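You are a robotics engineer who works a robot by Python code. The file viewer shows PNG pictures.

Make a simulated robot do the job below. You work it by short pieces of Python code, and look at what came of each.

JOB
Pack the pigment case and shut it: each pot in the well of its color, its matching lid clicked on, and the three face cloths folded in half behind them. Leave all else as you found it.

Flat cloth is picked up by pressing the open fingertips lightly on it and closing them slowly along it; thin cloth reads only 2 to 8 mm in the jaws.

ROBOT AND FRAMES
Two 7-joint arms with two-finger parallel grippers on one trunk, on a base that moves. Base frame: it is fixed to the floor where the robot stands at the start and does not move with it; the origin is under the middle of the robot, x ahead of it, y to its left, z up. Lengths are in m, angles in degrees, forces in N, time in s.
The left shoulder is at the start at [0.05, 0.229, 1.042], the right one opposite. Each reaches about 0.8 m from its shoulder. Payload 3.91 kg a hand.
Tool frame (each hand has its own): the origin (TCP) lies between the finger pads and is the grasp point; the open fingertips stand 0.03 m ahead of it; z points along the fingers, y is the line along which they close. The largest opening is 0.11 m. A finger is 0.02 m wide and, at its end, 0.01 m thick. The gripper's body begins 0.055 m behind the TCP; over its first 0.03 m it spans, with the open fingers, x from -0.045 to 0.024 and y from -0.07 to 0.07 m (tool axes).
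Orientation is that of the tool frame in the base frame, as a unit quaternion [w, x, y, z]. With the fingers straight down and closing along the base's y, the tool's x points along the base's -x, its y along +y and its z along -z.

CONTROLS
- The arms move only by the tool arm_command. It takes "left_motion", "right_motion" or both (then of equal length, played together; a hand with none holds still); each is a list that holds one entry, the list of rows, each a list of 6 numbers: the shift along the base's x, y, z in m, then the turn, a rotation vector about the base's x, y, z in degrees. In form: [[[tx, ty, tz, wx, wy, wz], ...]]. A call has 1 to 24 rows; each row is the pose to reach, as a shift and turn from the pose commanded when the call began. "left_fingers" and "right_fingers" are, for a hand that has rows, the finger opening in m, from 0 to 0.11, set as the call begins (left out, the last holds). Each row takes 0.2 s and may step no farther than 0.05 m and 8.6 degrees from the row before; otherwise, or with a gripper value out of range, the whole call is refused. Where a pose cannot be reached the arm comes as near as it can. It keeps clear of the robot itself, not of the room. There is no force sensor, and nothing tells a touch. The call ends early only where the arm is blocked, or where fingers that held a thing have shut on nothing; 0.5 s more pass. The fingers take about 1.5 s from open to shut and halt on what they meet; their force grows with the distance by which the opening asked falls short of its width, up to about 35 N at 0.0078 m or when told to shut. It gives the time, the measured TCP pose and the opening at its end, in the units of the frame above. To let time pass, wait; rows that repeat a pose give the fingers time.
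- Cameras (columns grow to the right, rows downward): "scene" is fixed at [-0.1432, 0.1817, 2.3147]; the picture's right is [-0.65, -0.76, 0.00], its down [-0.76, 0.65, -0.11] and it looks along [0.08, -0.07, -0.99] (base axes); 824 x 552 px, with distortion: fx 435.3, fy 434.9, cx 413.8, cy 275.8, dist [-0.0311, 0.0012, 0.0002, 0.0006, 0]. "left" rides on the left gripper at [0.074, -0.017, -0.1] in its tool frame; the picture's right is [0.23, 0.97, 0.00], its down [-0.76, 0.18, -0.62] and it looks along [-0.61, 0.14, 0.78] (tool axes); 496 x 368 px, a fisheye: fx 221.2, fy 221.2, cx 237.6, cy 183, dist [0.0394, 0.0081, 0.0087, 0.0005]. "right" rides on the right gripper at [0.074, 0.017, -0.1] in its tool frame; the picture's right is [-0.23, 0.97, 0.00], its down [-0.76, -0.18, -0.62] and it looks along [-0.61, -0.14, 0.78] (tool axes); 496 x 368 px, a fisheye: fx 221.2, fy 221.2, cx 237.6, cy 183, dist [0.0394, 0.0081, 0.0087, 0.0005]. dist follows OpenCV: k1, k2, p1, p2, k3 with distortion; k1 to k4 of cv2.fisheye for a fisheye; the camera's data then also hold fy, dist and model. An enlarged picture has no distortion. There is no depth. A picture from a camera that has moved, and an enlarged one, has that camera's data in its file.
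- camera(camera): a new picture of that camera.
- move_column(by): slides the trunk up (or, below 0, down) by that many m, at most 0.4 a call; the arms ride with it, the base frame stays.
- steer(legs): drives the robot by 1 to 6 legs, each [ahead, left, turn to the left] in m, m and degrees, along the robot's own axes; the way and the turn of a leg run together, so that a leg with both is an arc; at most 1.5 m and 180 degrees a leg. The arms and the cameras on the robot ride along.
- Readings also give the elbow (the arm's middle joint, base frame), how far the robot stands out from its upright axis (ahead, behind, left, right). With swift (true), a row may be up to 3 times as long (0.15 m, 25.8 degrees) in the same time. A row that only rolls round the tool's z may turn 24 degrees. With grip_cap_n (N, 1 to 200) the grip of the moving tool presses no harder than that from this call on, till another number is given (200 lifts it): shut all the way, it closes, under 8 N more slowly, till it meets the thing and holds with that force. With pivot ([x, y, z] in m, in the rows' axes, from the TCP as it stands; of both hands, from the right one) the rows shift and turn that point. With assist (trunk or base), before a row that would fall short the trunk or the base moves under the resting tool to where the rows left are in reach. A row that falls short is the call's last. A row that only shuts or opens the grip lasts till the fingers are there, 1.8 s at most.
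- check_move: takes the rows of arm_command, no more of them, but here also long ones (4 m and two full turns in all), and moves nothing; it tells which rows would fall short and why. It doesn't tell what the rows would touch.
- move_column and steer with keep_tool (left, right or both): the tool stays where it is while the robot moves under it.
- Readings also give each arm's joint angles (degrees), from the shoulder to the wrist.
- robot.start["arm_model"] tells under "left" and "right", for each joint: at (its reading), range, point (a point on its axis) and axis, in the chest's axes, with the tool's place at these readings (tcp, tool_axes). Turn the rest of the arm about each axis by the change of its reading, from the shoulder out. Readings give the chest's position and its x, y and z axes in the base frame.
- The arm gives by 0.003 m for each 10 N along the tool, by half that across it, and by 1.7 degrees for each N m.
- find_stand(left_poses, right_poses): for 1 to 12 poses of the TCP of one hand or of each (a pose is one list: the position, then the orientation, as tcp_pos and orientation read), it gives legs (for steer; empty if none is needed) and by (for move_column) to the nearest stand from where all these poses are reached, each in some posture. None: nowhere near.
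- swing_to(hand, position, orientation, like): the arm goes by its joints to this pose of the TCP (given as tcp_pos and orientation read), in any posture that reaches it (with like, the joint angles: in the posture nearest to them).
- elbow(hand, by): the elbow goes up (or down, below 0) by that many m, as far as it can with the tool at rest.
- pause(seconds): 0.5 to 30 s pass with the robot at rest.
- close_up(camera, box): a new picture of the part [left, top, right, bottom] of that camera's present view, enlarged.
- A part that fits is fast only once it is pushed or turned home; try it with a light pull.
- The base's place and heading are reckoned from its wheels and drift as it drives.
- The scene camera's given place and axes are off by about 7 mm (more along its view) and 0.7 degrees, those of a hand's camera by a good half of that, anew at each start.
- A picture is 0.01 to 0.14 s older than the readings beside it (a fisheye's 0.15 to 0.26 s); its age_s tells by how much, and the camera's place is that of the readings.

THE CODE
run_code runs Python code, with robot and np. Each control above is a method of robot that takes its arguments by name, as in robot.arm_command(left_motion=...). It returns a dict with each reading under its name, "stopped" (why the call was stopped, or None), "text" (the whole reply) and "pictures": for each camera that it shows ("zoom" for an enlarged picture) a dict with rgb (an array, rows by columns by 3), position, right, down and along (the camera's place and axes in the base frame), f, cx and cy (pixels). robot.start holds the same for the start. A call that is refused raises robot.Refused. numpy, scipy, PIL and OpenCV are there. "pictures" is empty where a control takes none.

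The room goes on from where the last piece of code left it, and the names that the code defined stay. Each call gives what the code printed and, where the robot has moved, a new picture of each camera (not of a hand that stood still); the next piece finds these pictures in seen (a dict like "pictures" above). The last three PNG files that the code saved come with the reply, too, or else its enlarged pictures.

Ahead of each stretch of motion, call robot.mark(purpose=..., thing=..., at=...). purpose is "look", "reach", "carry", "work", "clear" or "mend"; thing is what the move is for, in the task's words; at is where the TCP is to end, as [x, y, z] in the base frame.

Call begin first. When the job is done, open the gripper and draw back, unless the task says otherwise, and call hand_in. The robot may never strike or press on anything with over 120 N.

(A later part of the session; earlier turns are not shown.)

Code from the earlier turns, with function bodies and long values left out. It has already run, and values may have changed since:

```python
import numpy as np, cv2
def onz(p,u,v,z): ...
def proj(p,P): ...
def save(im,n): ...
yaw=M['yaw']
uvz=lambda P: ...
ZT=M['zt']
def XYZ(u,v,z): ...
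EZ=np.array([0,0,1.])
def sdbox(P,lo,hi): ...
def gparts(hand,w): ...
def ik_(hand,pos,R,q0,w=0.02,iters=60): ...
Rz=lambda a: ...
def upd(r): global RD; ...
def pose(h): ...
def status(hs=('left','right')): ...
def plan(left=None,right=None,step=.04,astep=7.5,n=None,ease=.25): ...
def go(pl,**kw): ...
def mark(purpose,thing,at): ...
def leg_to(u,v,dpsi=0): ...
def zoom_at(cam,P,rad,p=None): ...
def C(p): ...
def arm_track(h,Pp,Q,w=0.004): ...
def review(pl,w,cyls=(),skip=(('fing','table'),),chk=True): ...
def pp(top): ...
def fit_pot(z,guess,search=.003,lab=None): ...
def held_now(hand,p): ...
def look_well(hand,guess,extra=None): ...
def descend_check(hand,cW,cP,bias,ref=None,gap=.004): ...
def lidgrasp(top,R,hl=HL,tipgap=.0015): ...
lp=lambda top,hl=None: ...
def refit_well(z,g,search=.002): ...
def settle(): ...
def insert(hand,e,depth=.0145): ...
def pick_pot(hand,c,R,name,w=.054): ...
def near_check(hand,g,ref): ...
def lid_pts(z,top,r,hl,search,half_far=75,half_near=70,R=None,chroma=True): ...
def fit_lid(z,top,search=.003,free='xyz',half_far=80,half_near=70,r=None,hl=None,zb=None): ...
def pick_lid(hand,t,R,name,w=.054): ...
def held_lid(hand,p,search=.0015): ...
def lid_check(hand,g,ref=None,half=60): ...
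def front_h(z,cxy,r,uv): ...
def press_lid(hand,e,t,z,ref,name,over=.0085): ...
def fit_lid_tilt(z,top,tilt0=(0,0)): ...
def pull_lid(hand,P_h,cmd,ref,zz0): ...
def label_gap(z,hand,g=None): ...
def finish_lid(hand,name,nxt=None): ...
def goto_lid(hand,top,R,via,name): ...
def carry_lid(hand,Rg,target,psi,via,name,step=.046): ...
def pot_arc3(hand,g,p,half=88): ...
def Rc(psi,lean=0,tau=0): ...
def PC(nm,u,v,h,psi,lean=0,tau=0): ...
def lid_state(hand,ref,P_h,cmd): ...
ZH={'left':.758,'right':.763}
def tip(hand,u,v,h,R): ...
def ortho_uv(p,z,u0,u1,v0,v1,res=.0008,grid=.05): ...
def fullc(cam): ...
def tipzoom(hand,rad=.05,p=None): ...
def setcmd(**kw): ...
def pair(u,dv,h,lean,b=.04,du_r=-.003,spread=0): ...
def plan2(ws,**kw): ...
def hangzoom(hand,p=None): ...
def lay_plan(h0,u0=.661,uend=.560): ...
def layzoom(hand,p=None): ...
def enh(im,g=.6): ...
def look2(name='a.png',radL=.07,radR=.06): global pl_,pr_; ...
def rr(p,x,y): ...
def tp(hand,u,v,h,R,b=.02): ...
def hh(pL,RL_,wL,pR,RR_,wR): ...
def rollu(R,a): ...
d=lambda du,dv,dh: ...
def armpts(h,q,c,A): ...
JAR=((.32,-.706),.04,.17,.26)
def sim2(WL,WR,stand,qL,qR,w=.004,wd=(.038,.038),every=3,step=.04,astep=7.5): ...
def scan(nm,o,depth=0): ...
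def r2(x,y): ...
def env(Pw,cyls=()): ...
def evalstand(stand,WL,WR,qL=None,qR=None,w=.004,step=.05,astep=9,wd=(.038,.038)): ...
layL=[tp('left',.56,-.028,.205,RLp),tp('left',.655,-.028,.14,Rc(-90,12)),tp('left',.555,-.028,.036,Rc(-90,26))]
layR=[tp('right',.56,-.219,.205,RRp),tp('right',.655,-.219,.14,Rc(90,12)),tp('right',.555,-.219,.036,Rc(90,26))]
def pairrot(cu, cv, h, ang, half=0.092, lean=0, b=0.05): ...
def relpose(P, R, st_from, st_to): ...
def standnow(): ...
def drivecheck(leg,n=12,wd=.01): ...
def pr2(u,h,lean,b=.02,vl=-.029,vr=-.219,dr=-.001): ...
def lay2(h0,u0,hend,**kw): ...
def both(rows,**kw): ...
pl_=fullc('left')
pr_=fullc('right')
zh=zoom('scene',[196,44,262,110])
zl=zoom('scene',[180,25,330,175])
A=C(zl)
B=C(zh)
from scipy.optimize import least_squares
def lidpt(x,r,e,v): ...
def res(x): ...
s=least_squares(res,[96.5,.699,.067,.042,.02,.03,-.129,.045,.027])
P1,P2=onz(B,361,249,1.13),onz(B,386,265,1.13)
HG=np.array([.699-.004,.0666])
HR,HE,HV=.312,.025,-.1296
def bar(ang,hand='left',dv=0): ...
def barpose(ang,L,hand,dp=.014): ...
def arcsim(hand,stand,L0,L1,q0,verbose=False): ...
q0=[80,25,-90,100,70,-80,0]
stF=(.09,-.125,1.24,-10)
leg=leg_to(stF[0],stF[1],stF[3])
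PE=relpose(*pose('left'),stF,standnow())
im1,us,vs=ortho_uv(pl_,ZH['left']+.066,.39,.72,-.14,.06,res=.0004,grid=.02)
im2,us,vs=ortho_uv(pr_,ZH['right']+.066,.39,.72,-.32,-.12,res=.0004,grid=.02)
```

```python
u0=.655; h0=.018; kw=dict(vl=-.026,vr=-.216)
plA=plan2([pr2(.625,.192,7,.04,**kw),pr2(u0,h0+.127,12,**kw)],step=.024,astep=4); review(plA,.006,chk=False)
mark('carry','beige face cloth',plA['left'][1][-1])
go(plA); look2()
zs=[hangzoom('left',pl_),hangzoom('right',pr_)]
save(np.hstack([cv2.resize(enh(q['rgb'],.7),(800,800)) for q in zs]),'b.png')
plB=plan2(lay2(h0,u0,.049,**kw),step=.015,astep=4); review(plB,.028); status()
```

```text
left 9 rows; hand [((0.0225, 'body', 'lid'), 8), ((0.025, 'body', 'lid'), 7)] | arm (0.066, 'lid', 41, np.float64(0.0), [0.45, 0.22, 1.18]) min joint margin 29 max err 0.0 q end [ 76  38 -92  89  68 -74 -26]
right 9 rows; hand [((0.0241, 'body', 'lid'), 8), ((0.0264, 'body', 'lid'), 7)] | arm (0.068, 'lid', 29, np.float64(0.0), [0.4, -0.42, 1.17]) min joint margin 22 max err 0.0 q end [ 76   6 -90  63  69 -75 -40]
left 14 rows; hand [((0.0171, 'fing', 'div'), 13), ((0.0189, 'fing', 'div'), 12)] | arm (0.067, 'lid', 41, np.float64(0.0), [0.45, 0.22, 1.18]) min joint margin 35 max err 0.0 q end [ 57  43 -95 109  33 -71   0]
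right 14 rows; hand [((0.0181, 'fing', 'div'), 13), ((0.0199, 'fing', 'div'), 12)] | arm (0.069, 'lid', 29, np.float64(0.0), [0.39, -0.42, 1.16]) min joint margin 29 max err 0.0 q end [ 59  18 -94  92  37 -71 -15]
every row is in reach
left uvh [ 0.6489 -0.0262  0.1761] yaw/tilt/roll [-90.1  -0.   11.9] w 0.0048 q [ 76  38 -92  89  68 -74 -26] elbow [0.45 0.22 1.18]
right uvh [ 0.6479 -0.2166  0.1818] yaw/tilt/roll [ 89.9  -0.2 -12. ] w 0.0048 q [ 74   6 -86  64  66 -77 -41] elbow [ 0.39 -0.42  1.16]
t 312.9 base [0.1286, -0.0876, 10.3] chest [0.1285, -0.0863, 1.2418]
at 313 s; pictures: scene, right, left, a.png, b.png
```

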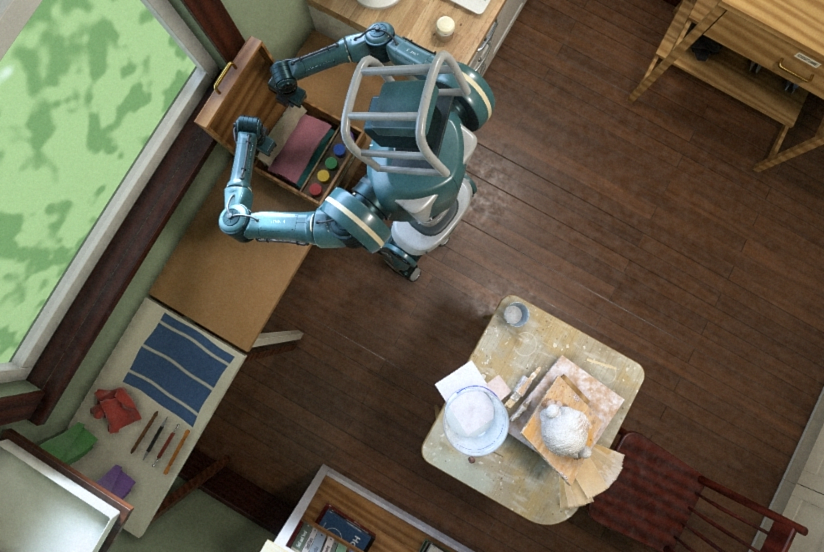

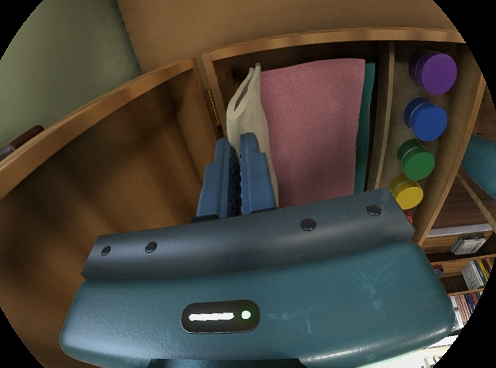

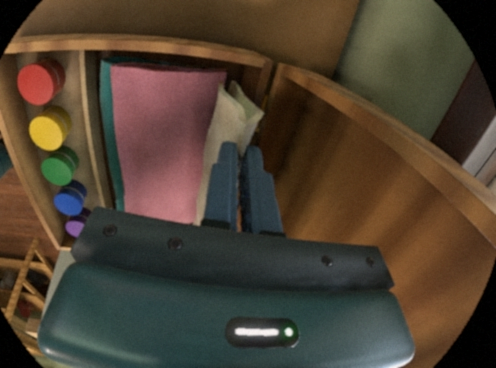

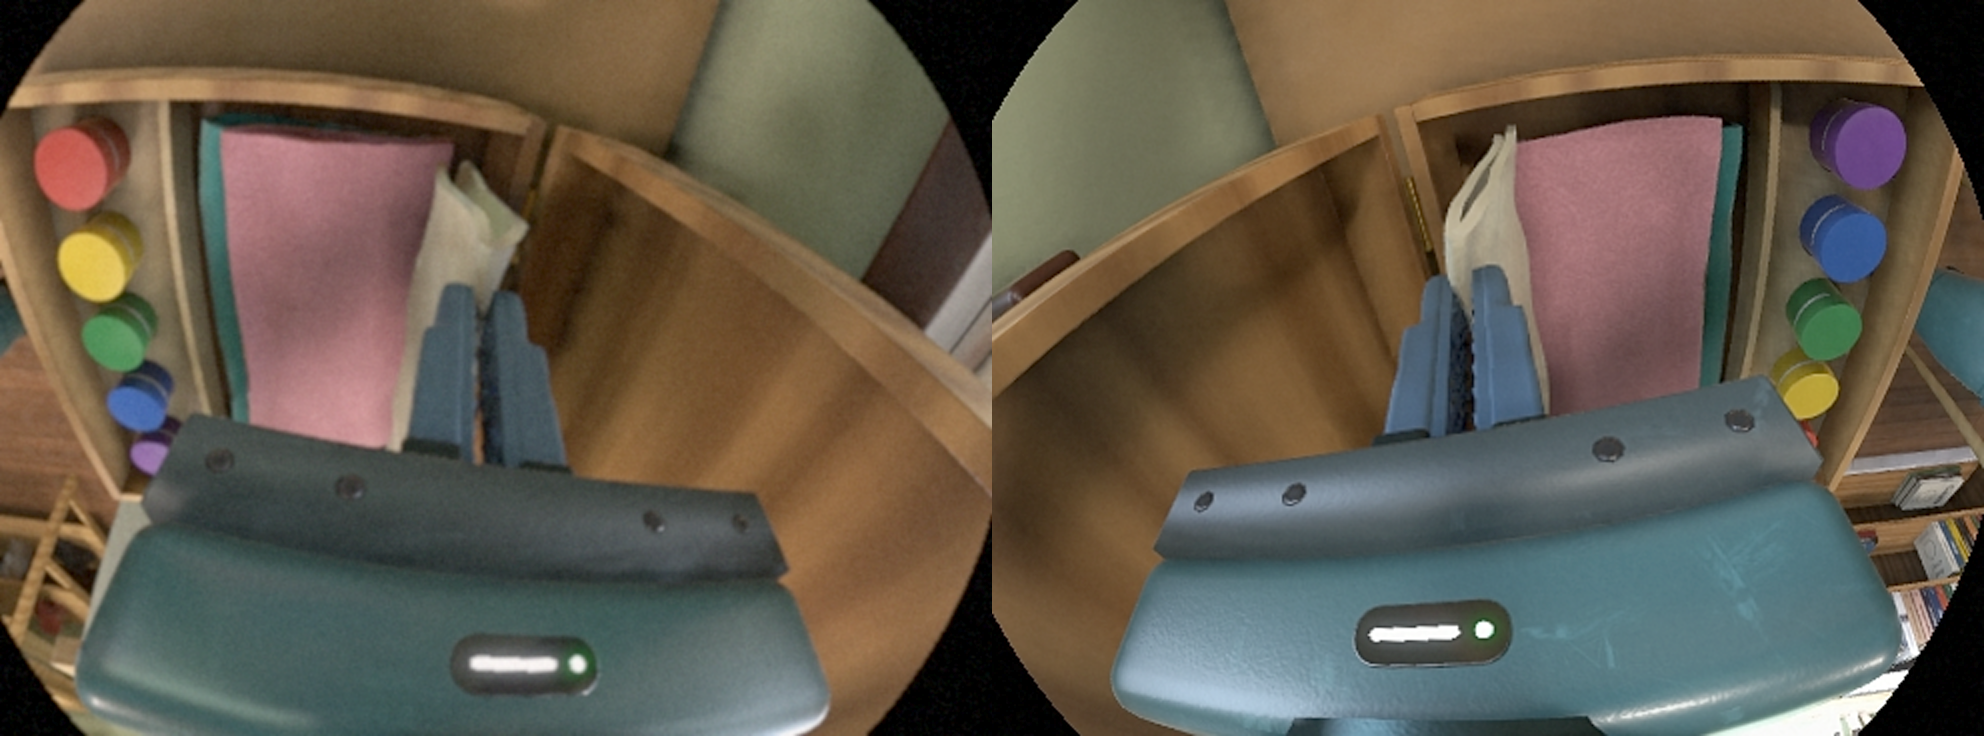

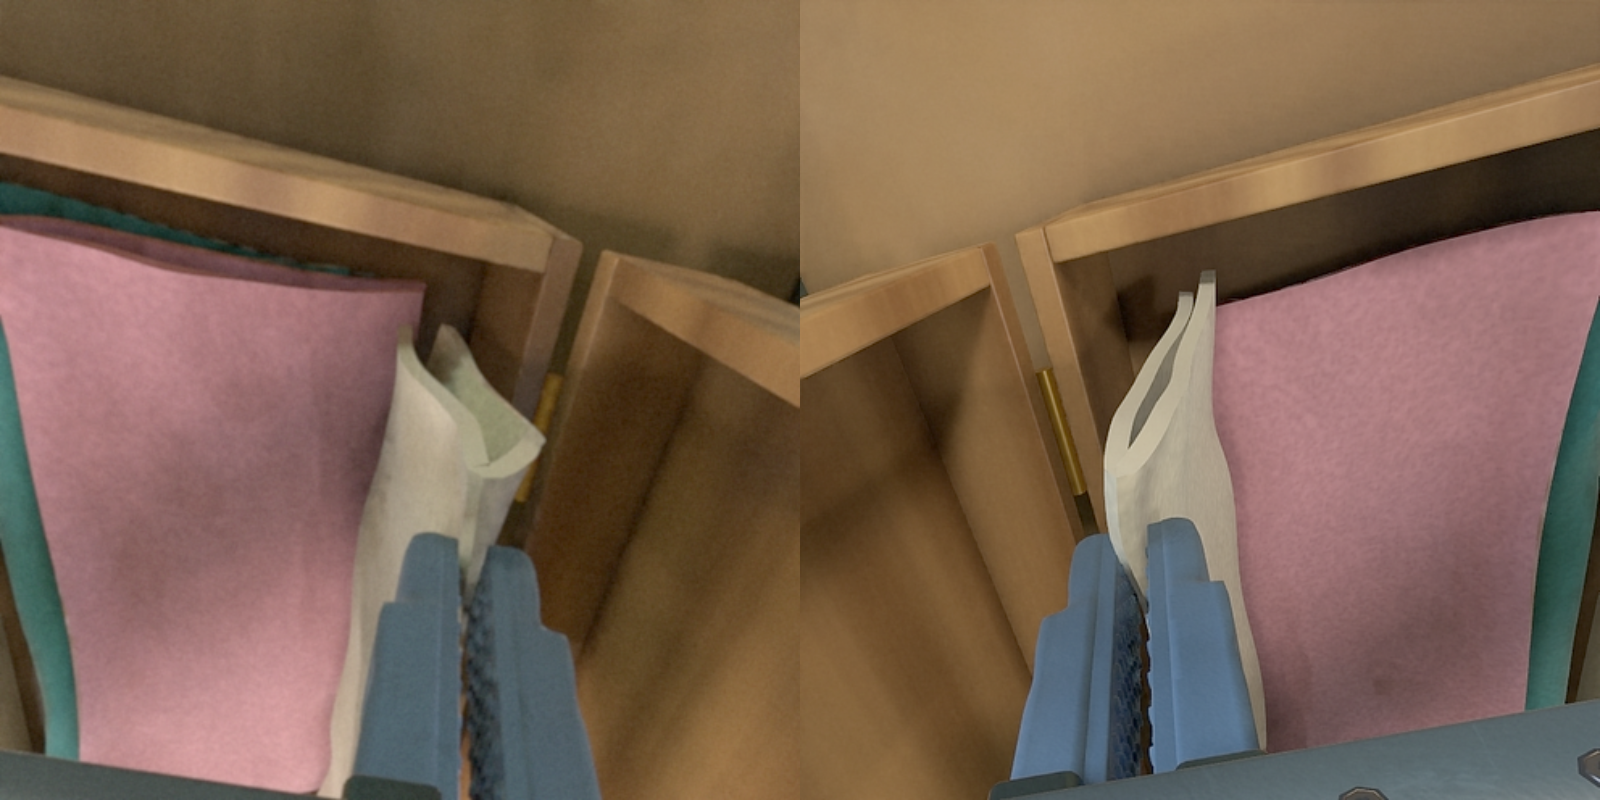

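```python
ws=[pr2(u0-.011,h0+.110,13,.008,**kw),pr2(u0-.040,h0+.098,16,**kw),pr2(u0-.064,h0+.079,19,**kw),pr2(u0-.087,.070,22,**kw),pr2(u0-.104,.048,23,**kw)]
plB=plan2(ws,step=.015,astep=4)
mark('work','beige face cloth',plB['left'][1][-1])
go(plB); status(); look2()
zs=[layzoom('left',pl_),layzoom('right',pr_)]
save(np.hstack([cv2.resize(enh(q['rgb'],.8),(900,900)) for q in zs]),'b.png')
save(enh(zoom_at('scene',XYZ(.6,-.125,ZT+.03),.13)['rgb'],.8),'c.png')
```

```text
left uvh [ 0.5393 -0.0258  0.077 ] yaw/tilt/roll [-90.1  -0.   22.8] w 0.0048 q [  61   42 -101  109   34  -69    2] elbow [0.42 0.25 1.12]
right uvh [ 0.5383 -0.2165  0.0822] yaw/tilt/roll [ 89.9   0.1 -23.1] w 0.0048 q [ 61  18 -98  92  38 -69 -13] elbow [ 0.35 -0.48  1.1 ]
t 316.6 base [0.1286, -0.0876, 10.3] chest [0.1285, -0.0862, 1.2425]
at 317 s; pictures: scene, right, left, a.png, b.png, c.png
```

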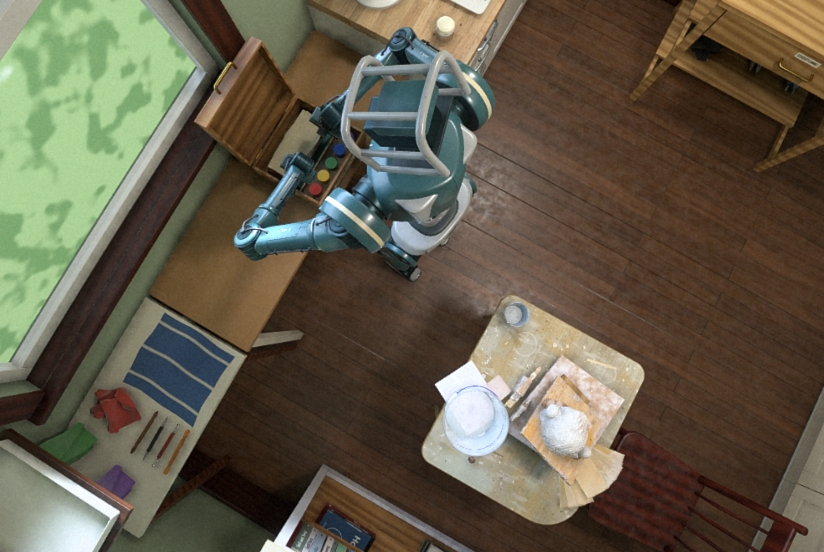

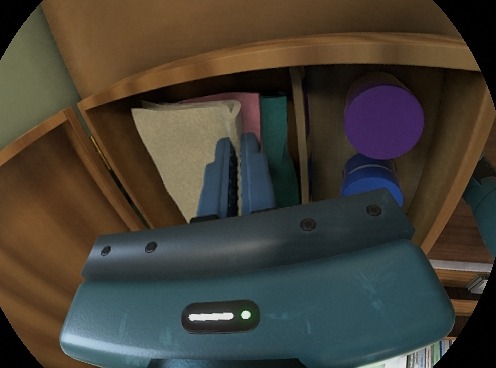

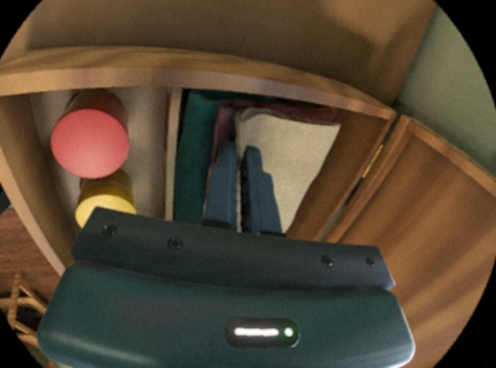

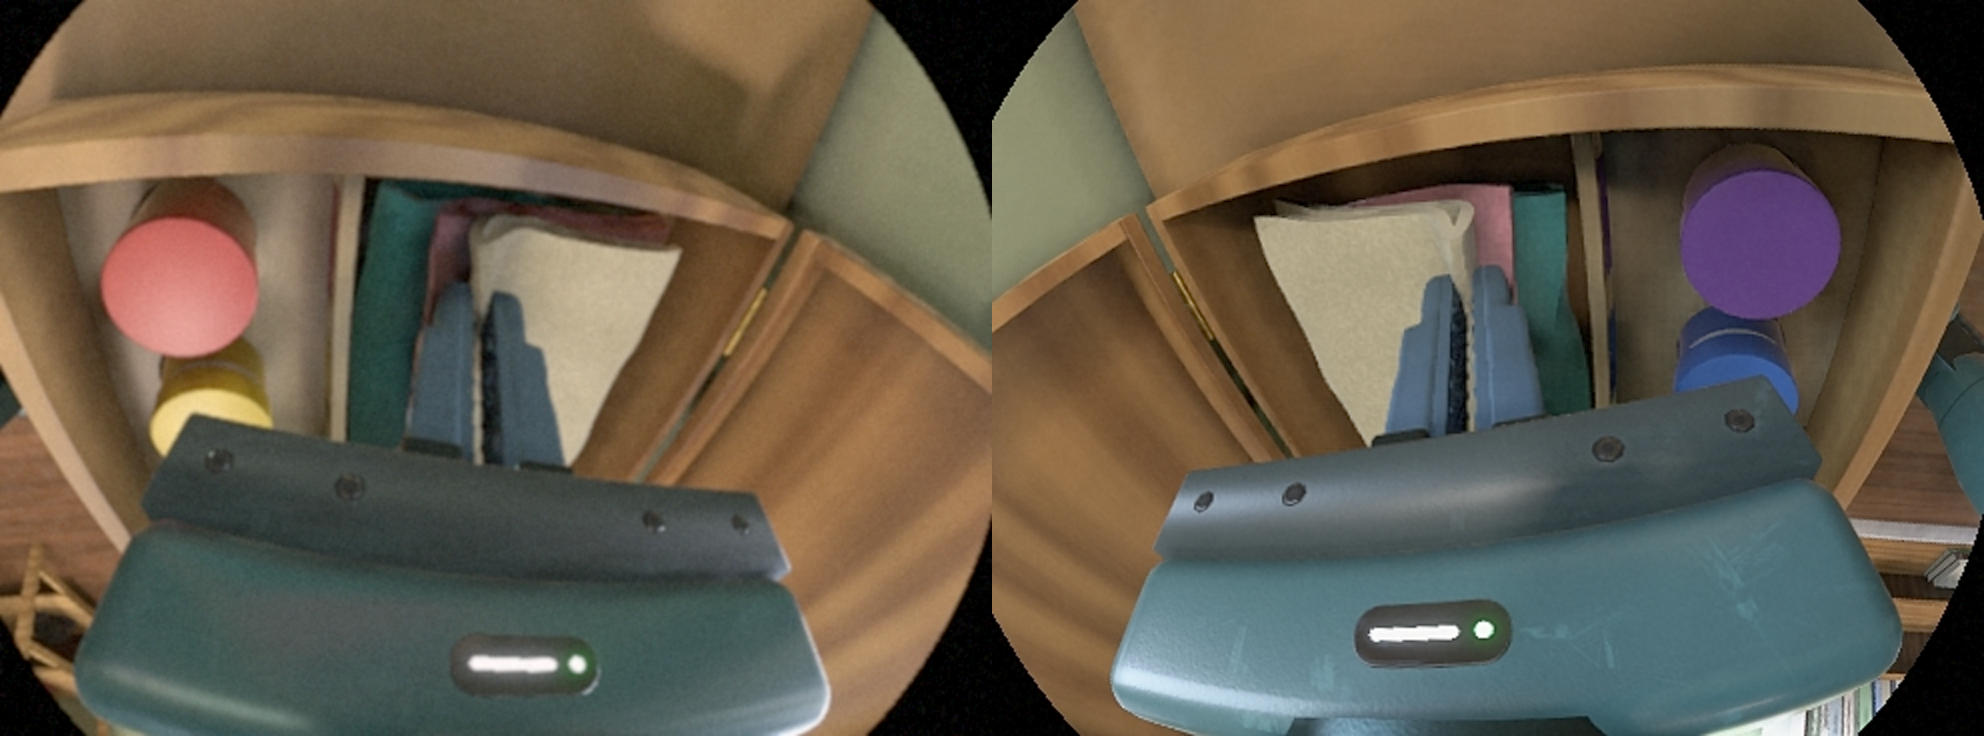

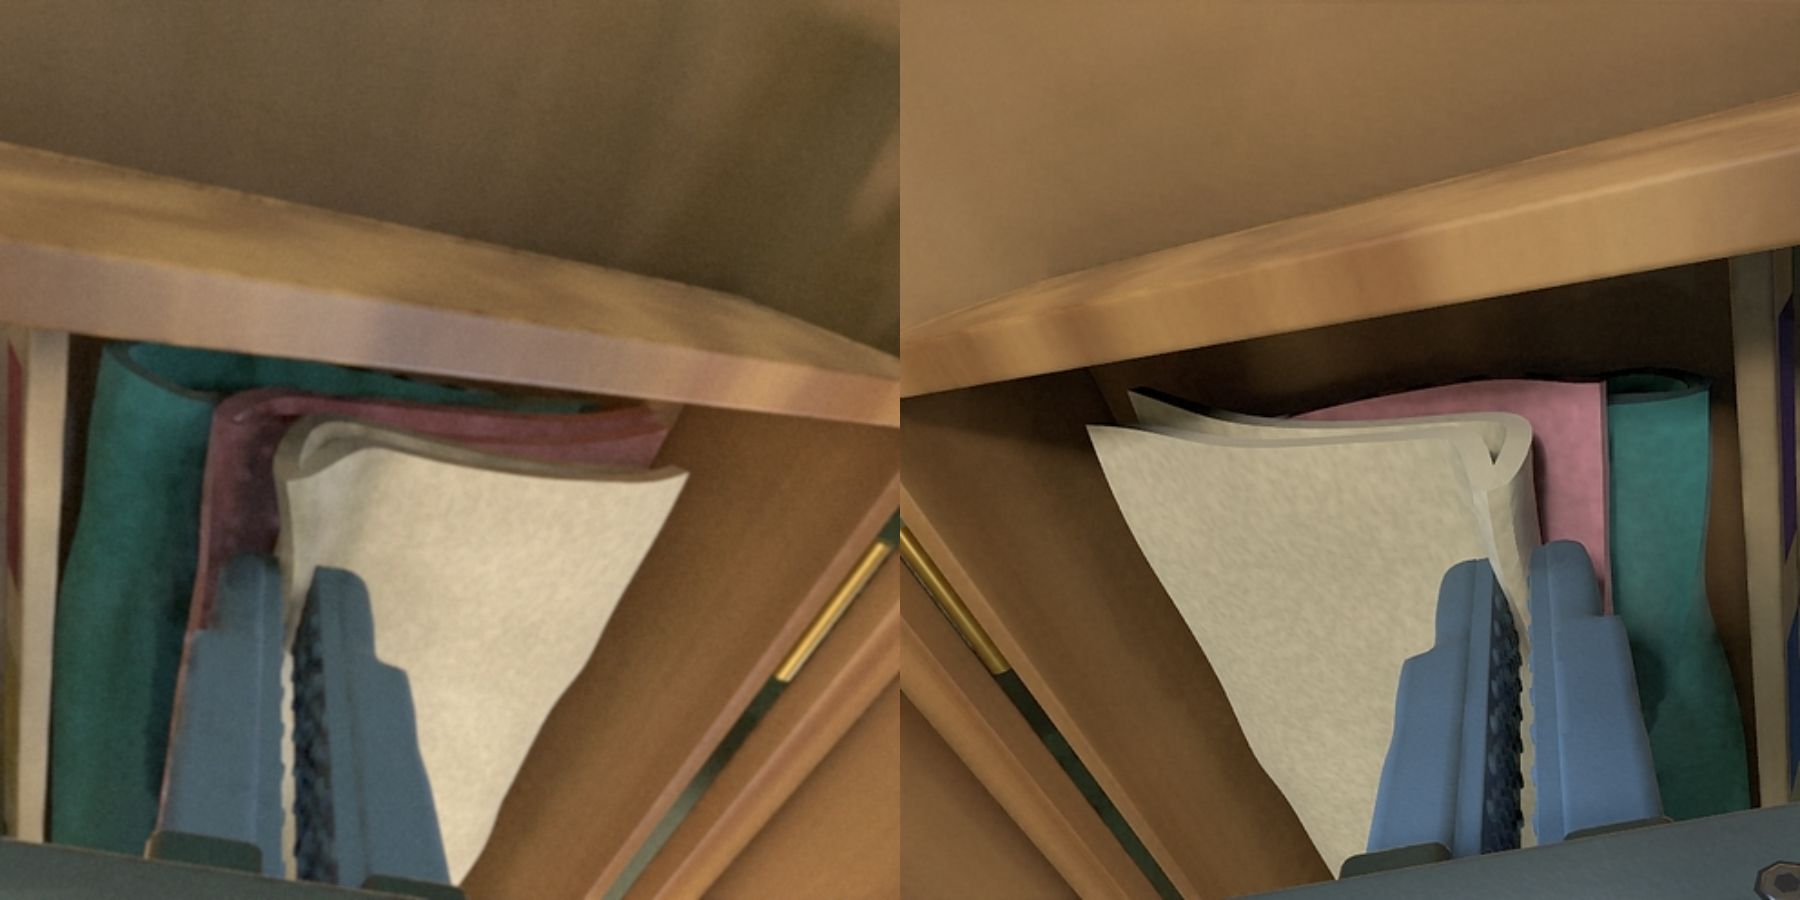

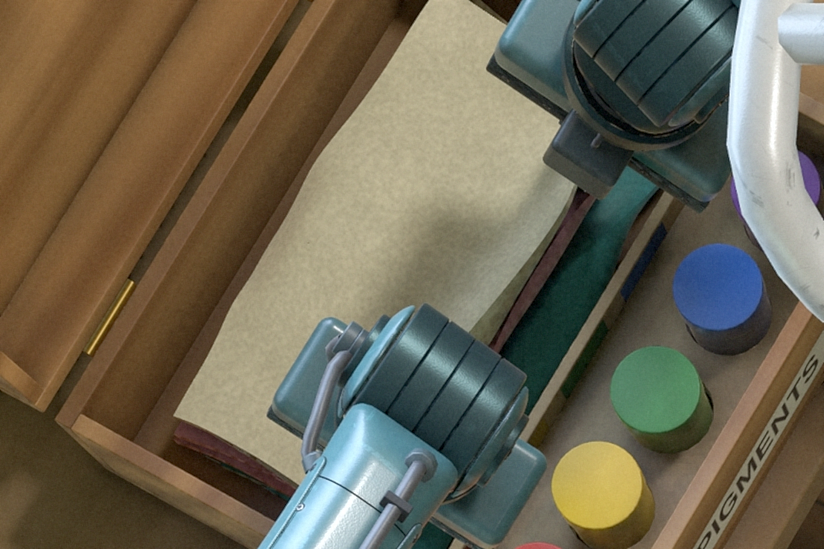

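```python
mark('clear','beige face cloth',pose('left')[0]+d(-.014,0,.03))
r=both([d(-.004,0,-.003),d(-.007,0,-.004),d(-.008,0,-.003),d(-.008,0,.001),d(-.011,0,.009),d(-.014,0,.021),d(-.014,0,.03)],left_fingers=.028,right_fingers=.028)
settle(); status(); look2()
zs=[layzoom('left',pl_),layzoom('right',pr_)]
save(np.hstack([cv2.resize(enh(q['rgb'],.8),(900,900)) for q in zs]),'b.png')
save(enh(zoom_at('scene',XYZ(.6,-.125,ZT+.03),.14)['rgb'],.8),'c.png')
```

```text
left uvh [ 0.5259 -0.0269  0.1071] yaw/tilt/roll [-90.    0.2  23.1] w 0.0279 q [  64   45 -100  115   35  -73    4] elbow [0.42 0.26 1.13]
right uvh [ 0.5242 -0.2167  0.1115] yaw/tilt/roll [ 89.9   0.1 -23.1] w 0.0279 q [ 64  20 -97  99  40 -73 -11] elbow [ 0.35 -0.49  1.11]
t 319.6 base [0.1286, -0.0876, 10.3] chest [0.1284, -0.0863, 1.2417]
at 320 s; pictures: scene, right, left, a.png, b.png, c.png
```

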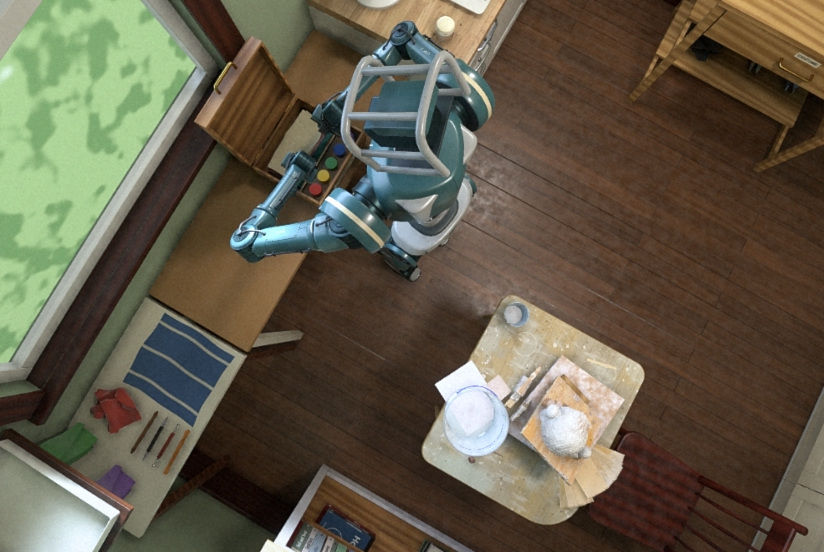

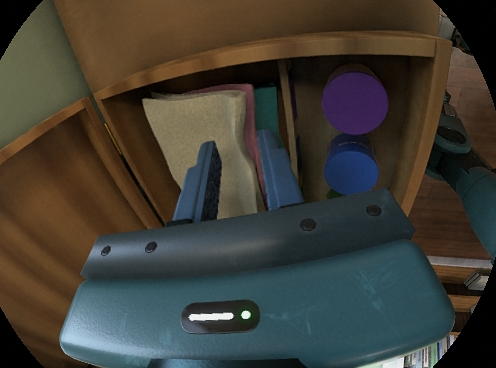

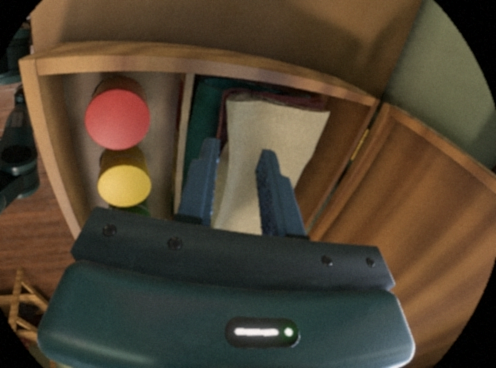

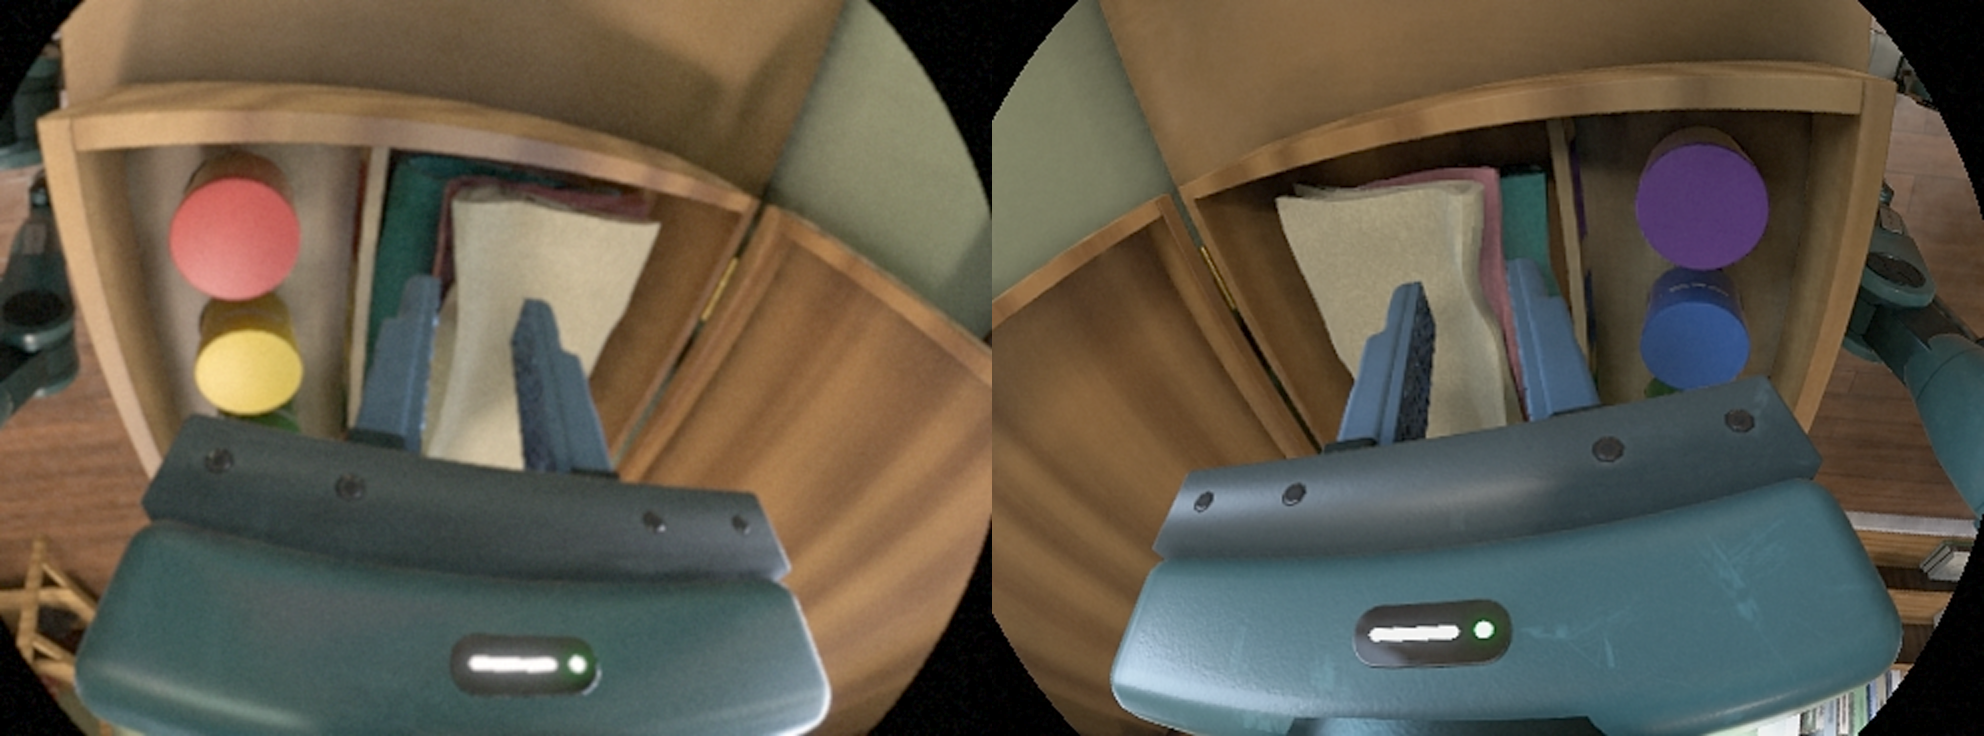

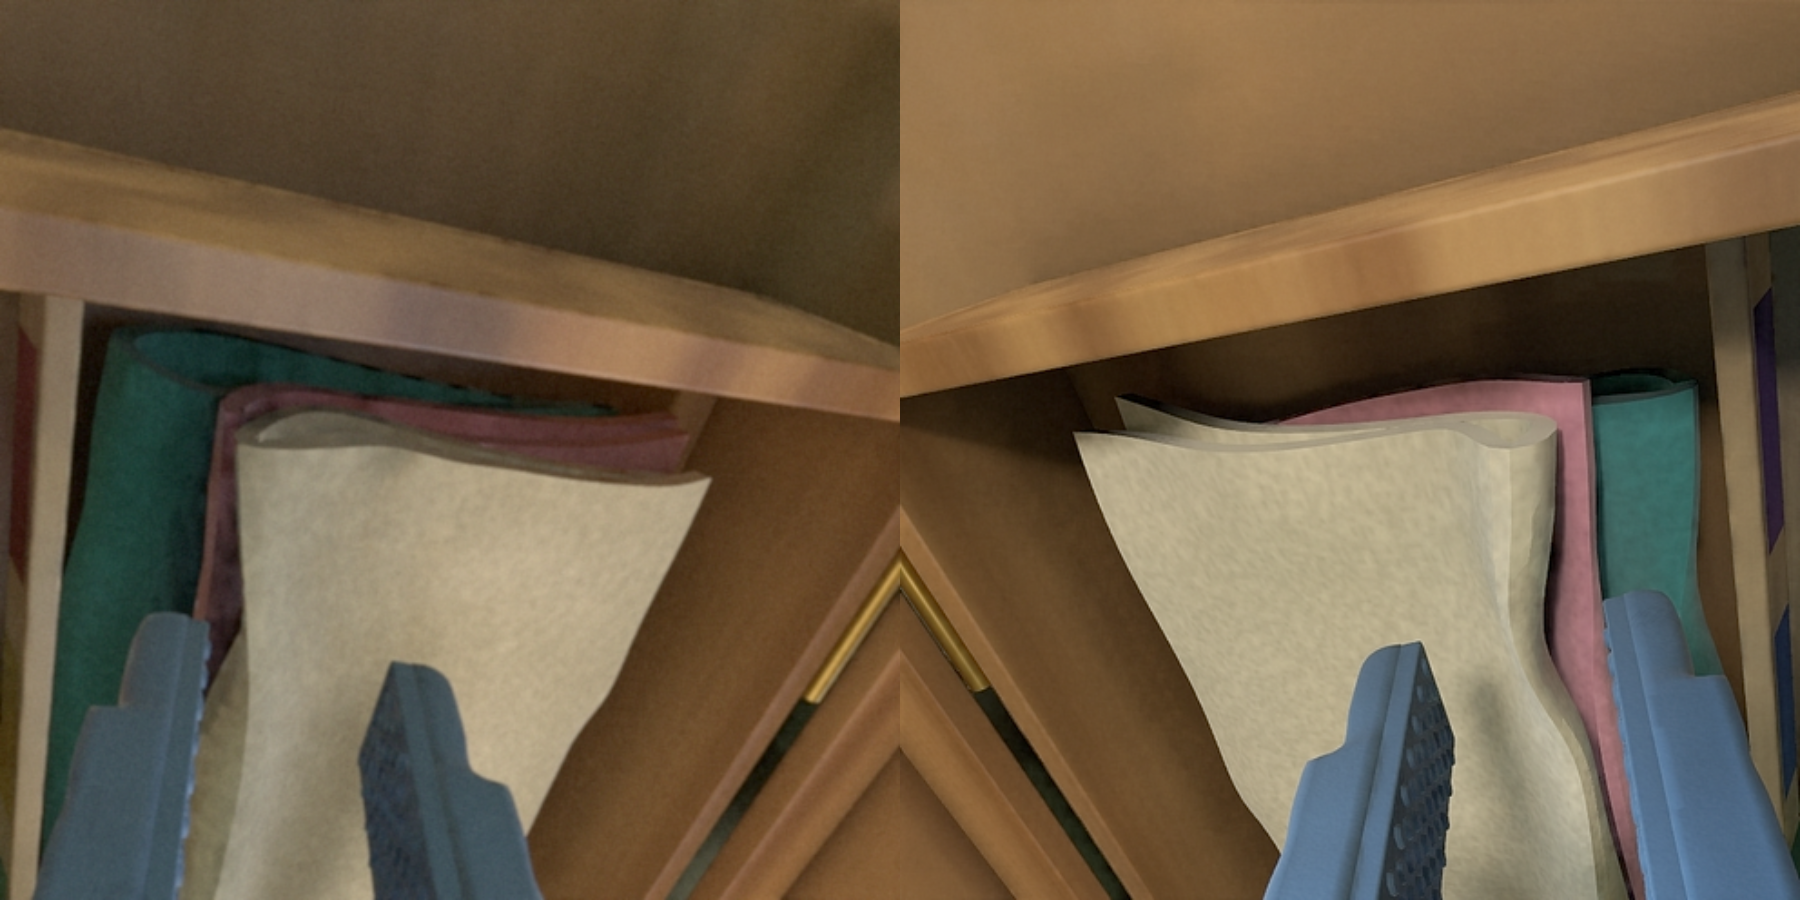

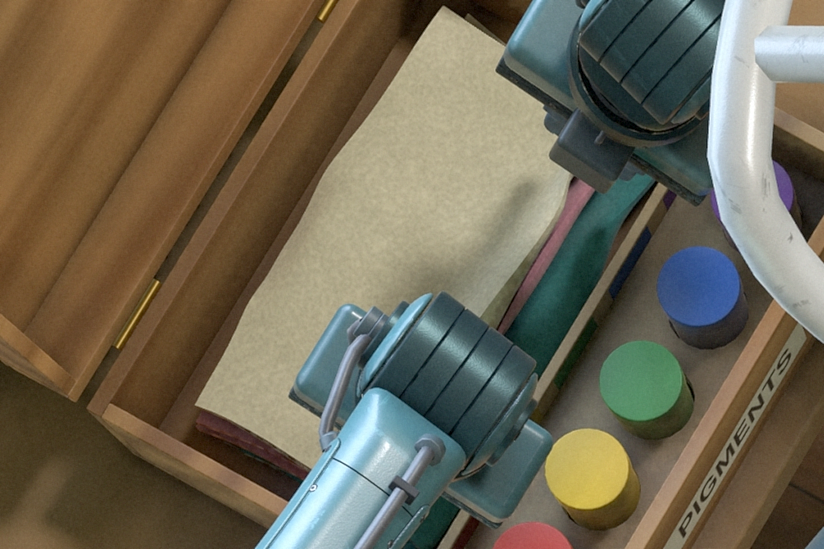

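```python
LIDANG=97
Pg,Rg=barpose(97,20,'left'); Ppre=Pg-Rg[:,2]*.04
Rpark=Rc(90,10,22)
pl=plan(left=[tp('left',.56,-.05,.20,Rc(-90,22),.08),tp('left',.655,-.118,.405,Rc(-90,20),.07),(Ppre,Rg)],
        right=[tp('right',.525,-.23,.13,Rc(90,20,3),.03),tp('right',.46,-.33,.135,Rc(90,14,14),.04),tp('right',.41,-.365,.105,Rpark)],step=.042,astep=7)
review(pl,.03,cyls=[JAR])
print([hh(a,Ra,.03,b,Rb,.03) for a,Ra,b,Rb in zip(pl['left'][1],pl['left'][2].as_matrix(),pl['right'][1],pl['right'][2].as_matrix())])
t,q=arm_track('right',*pl['right'][1:]); print([(x[0],x[1],x[4]) for x in t[::3]])
print(uvz(Ppre),uvz(bar(97)))
```

```text
left 15 rows; hand [((0.036, 'fing', 'div'), 0), ((0.0386, 'fing', 'lid'), 14)] | arm (0.091, 'wall', 25, np.float64(0.0), [0.48, 0.1, 1.3]) min joint margin 20 max err 0.0 q end [101  14 -85  57  79 -90 -38]
right 15 rows; hand [((0.0378, 'fing', 'div'), 0), ((0.0458, 'fing', 'rside'), 1)] | arm (0.125, 'fan', 38, np.float64(0.0), [0.34, -0.52, 1.13]) min joint margin 23 max err 0.0 q end [ 56  66 -87 121  72 -51 -47]
every row is in reach
[0.0846, 0.0856, 0.0879, 0.094, 0.1121, 0.1279, 0.151, 0.1806, 0.2145, 0.2487, 0.291, 0.3317, 0.3616, 0.3794, 0.3848]
[(0.133, 'cab', [0.35, -0.49, 1.11]), (0.125, 'fan', [0.34, -0.52, 1.13]), (0.15, 'fan', [0.3, -0.58, 1.14]), (0.164, 'cab', [0.24, -0.62, 1.15]), (0.137, 'cab', [0.18, -0.65, 1.16])]
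[ 0.7387 -0.1276  1.1839] [ 0.7578 -0.1276  1.1312]
at 320 s; pictures: scene
```

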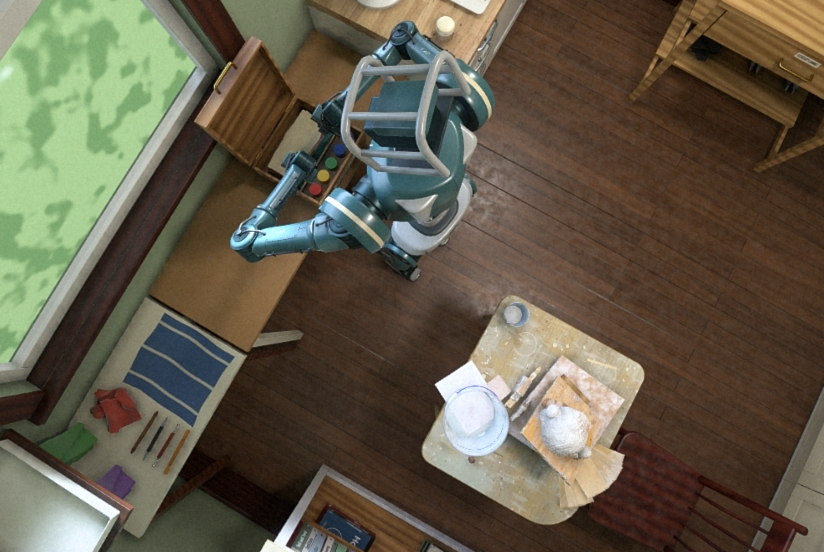

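```python
mark('reach','pigment case lid handle',Ppre)
go(pl,left_fingers=.03); settle(); status(); look2()
zc=zoom_at('scene',XYZ(.55,-.13,ZT+.03),.17); save(enh(zc['rgb'],.85),'c.png')
zt=tipzoom('left',.06,pl_); zsb=zoom_at('scene',bar(97)+EZ*.02,.07)
save(np.hstack([cv2.resize(enh(zt['rgb'],.8),(744,744)),cv2.resize(zsb['rgb'],(1116,744))]),'b.png')
```

```text
left uvh [ 0.7382 -0.1276  0.4277] yaw/tilt/roll [-89.9   0.   20.1] w 0.0308 q [ 98  14 -80  58  74 -92 -38] elbow [0.49 0.1  1.29]
right uvh [ 0.4054 -0.376   0.1396] yaw/tilt/roll [ 90.1  22.6 -10. ] w 0.0279 q [ 61  66 -93 121  73 -49 -47] elbow [ 0.18 -0.65  1.17]
t 323.7 base [0.1286, -0.0876, 10.3] chest [0.1286, -0.0864, 1.2427]
at 324 s; pictures: scene, right, left, a.png, c.png, b.png
```

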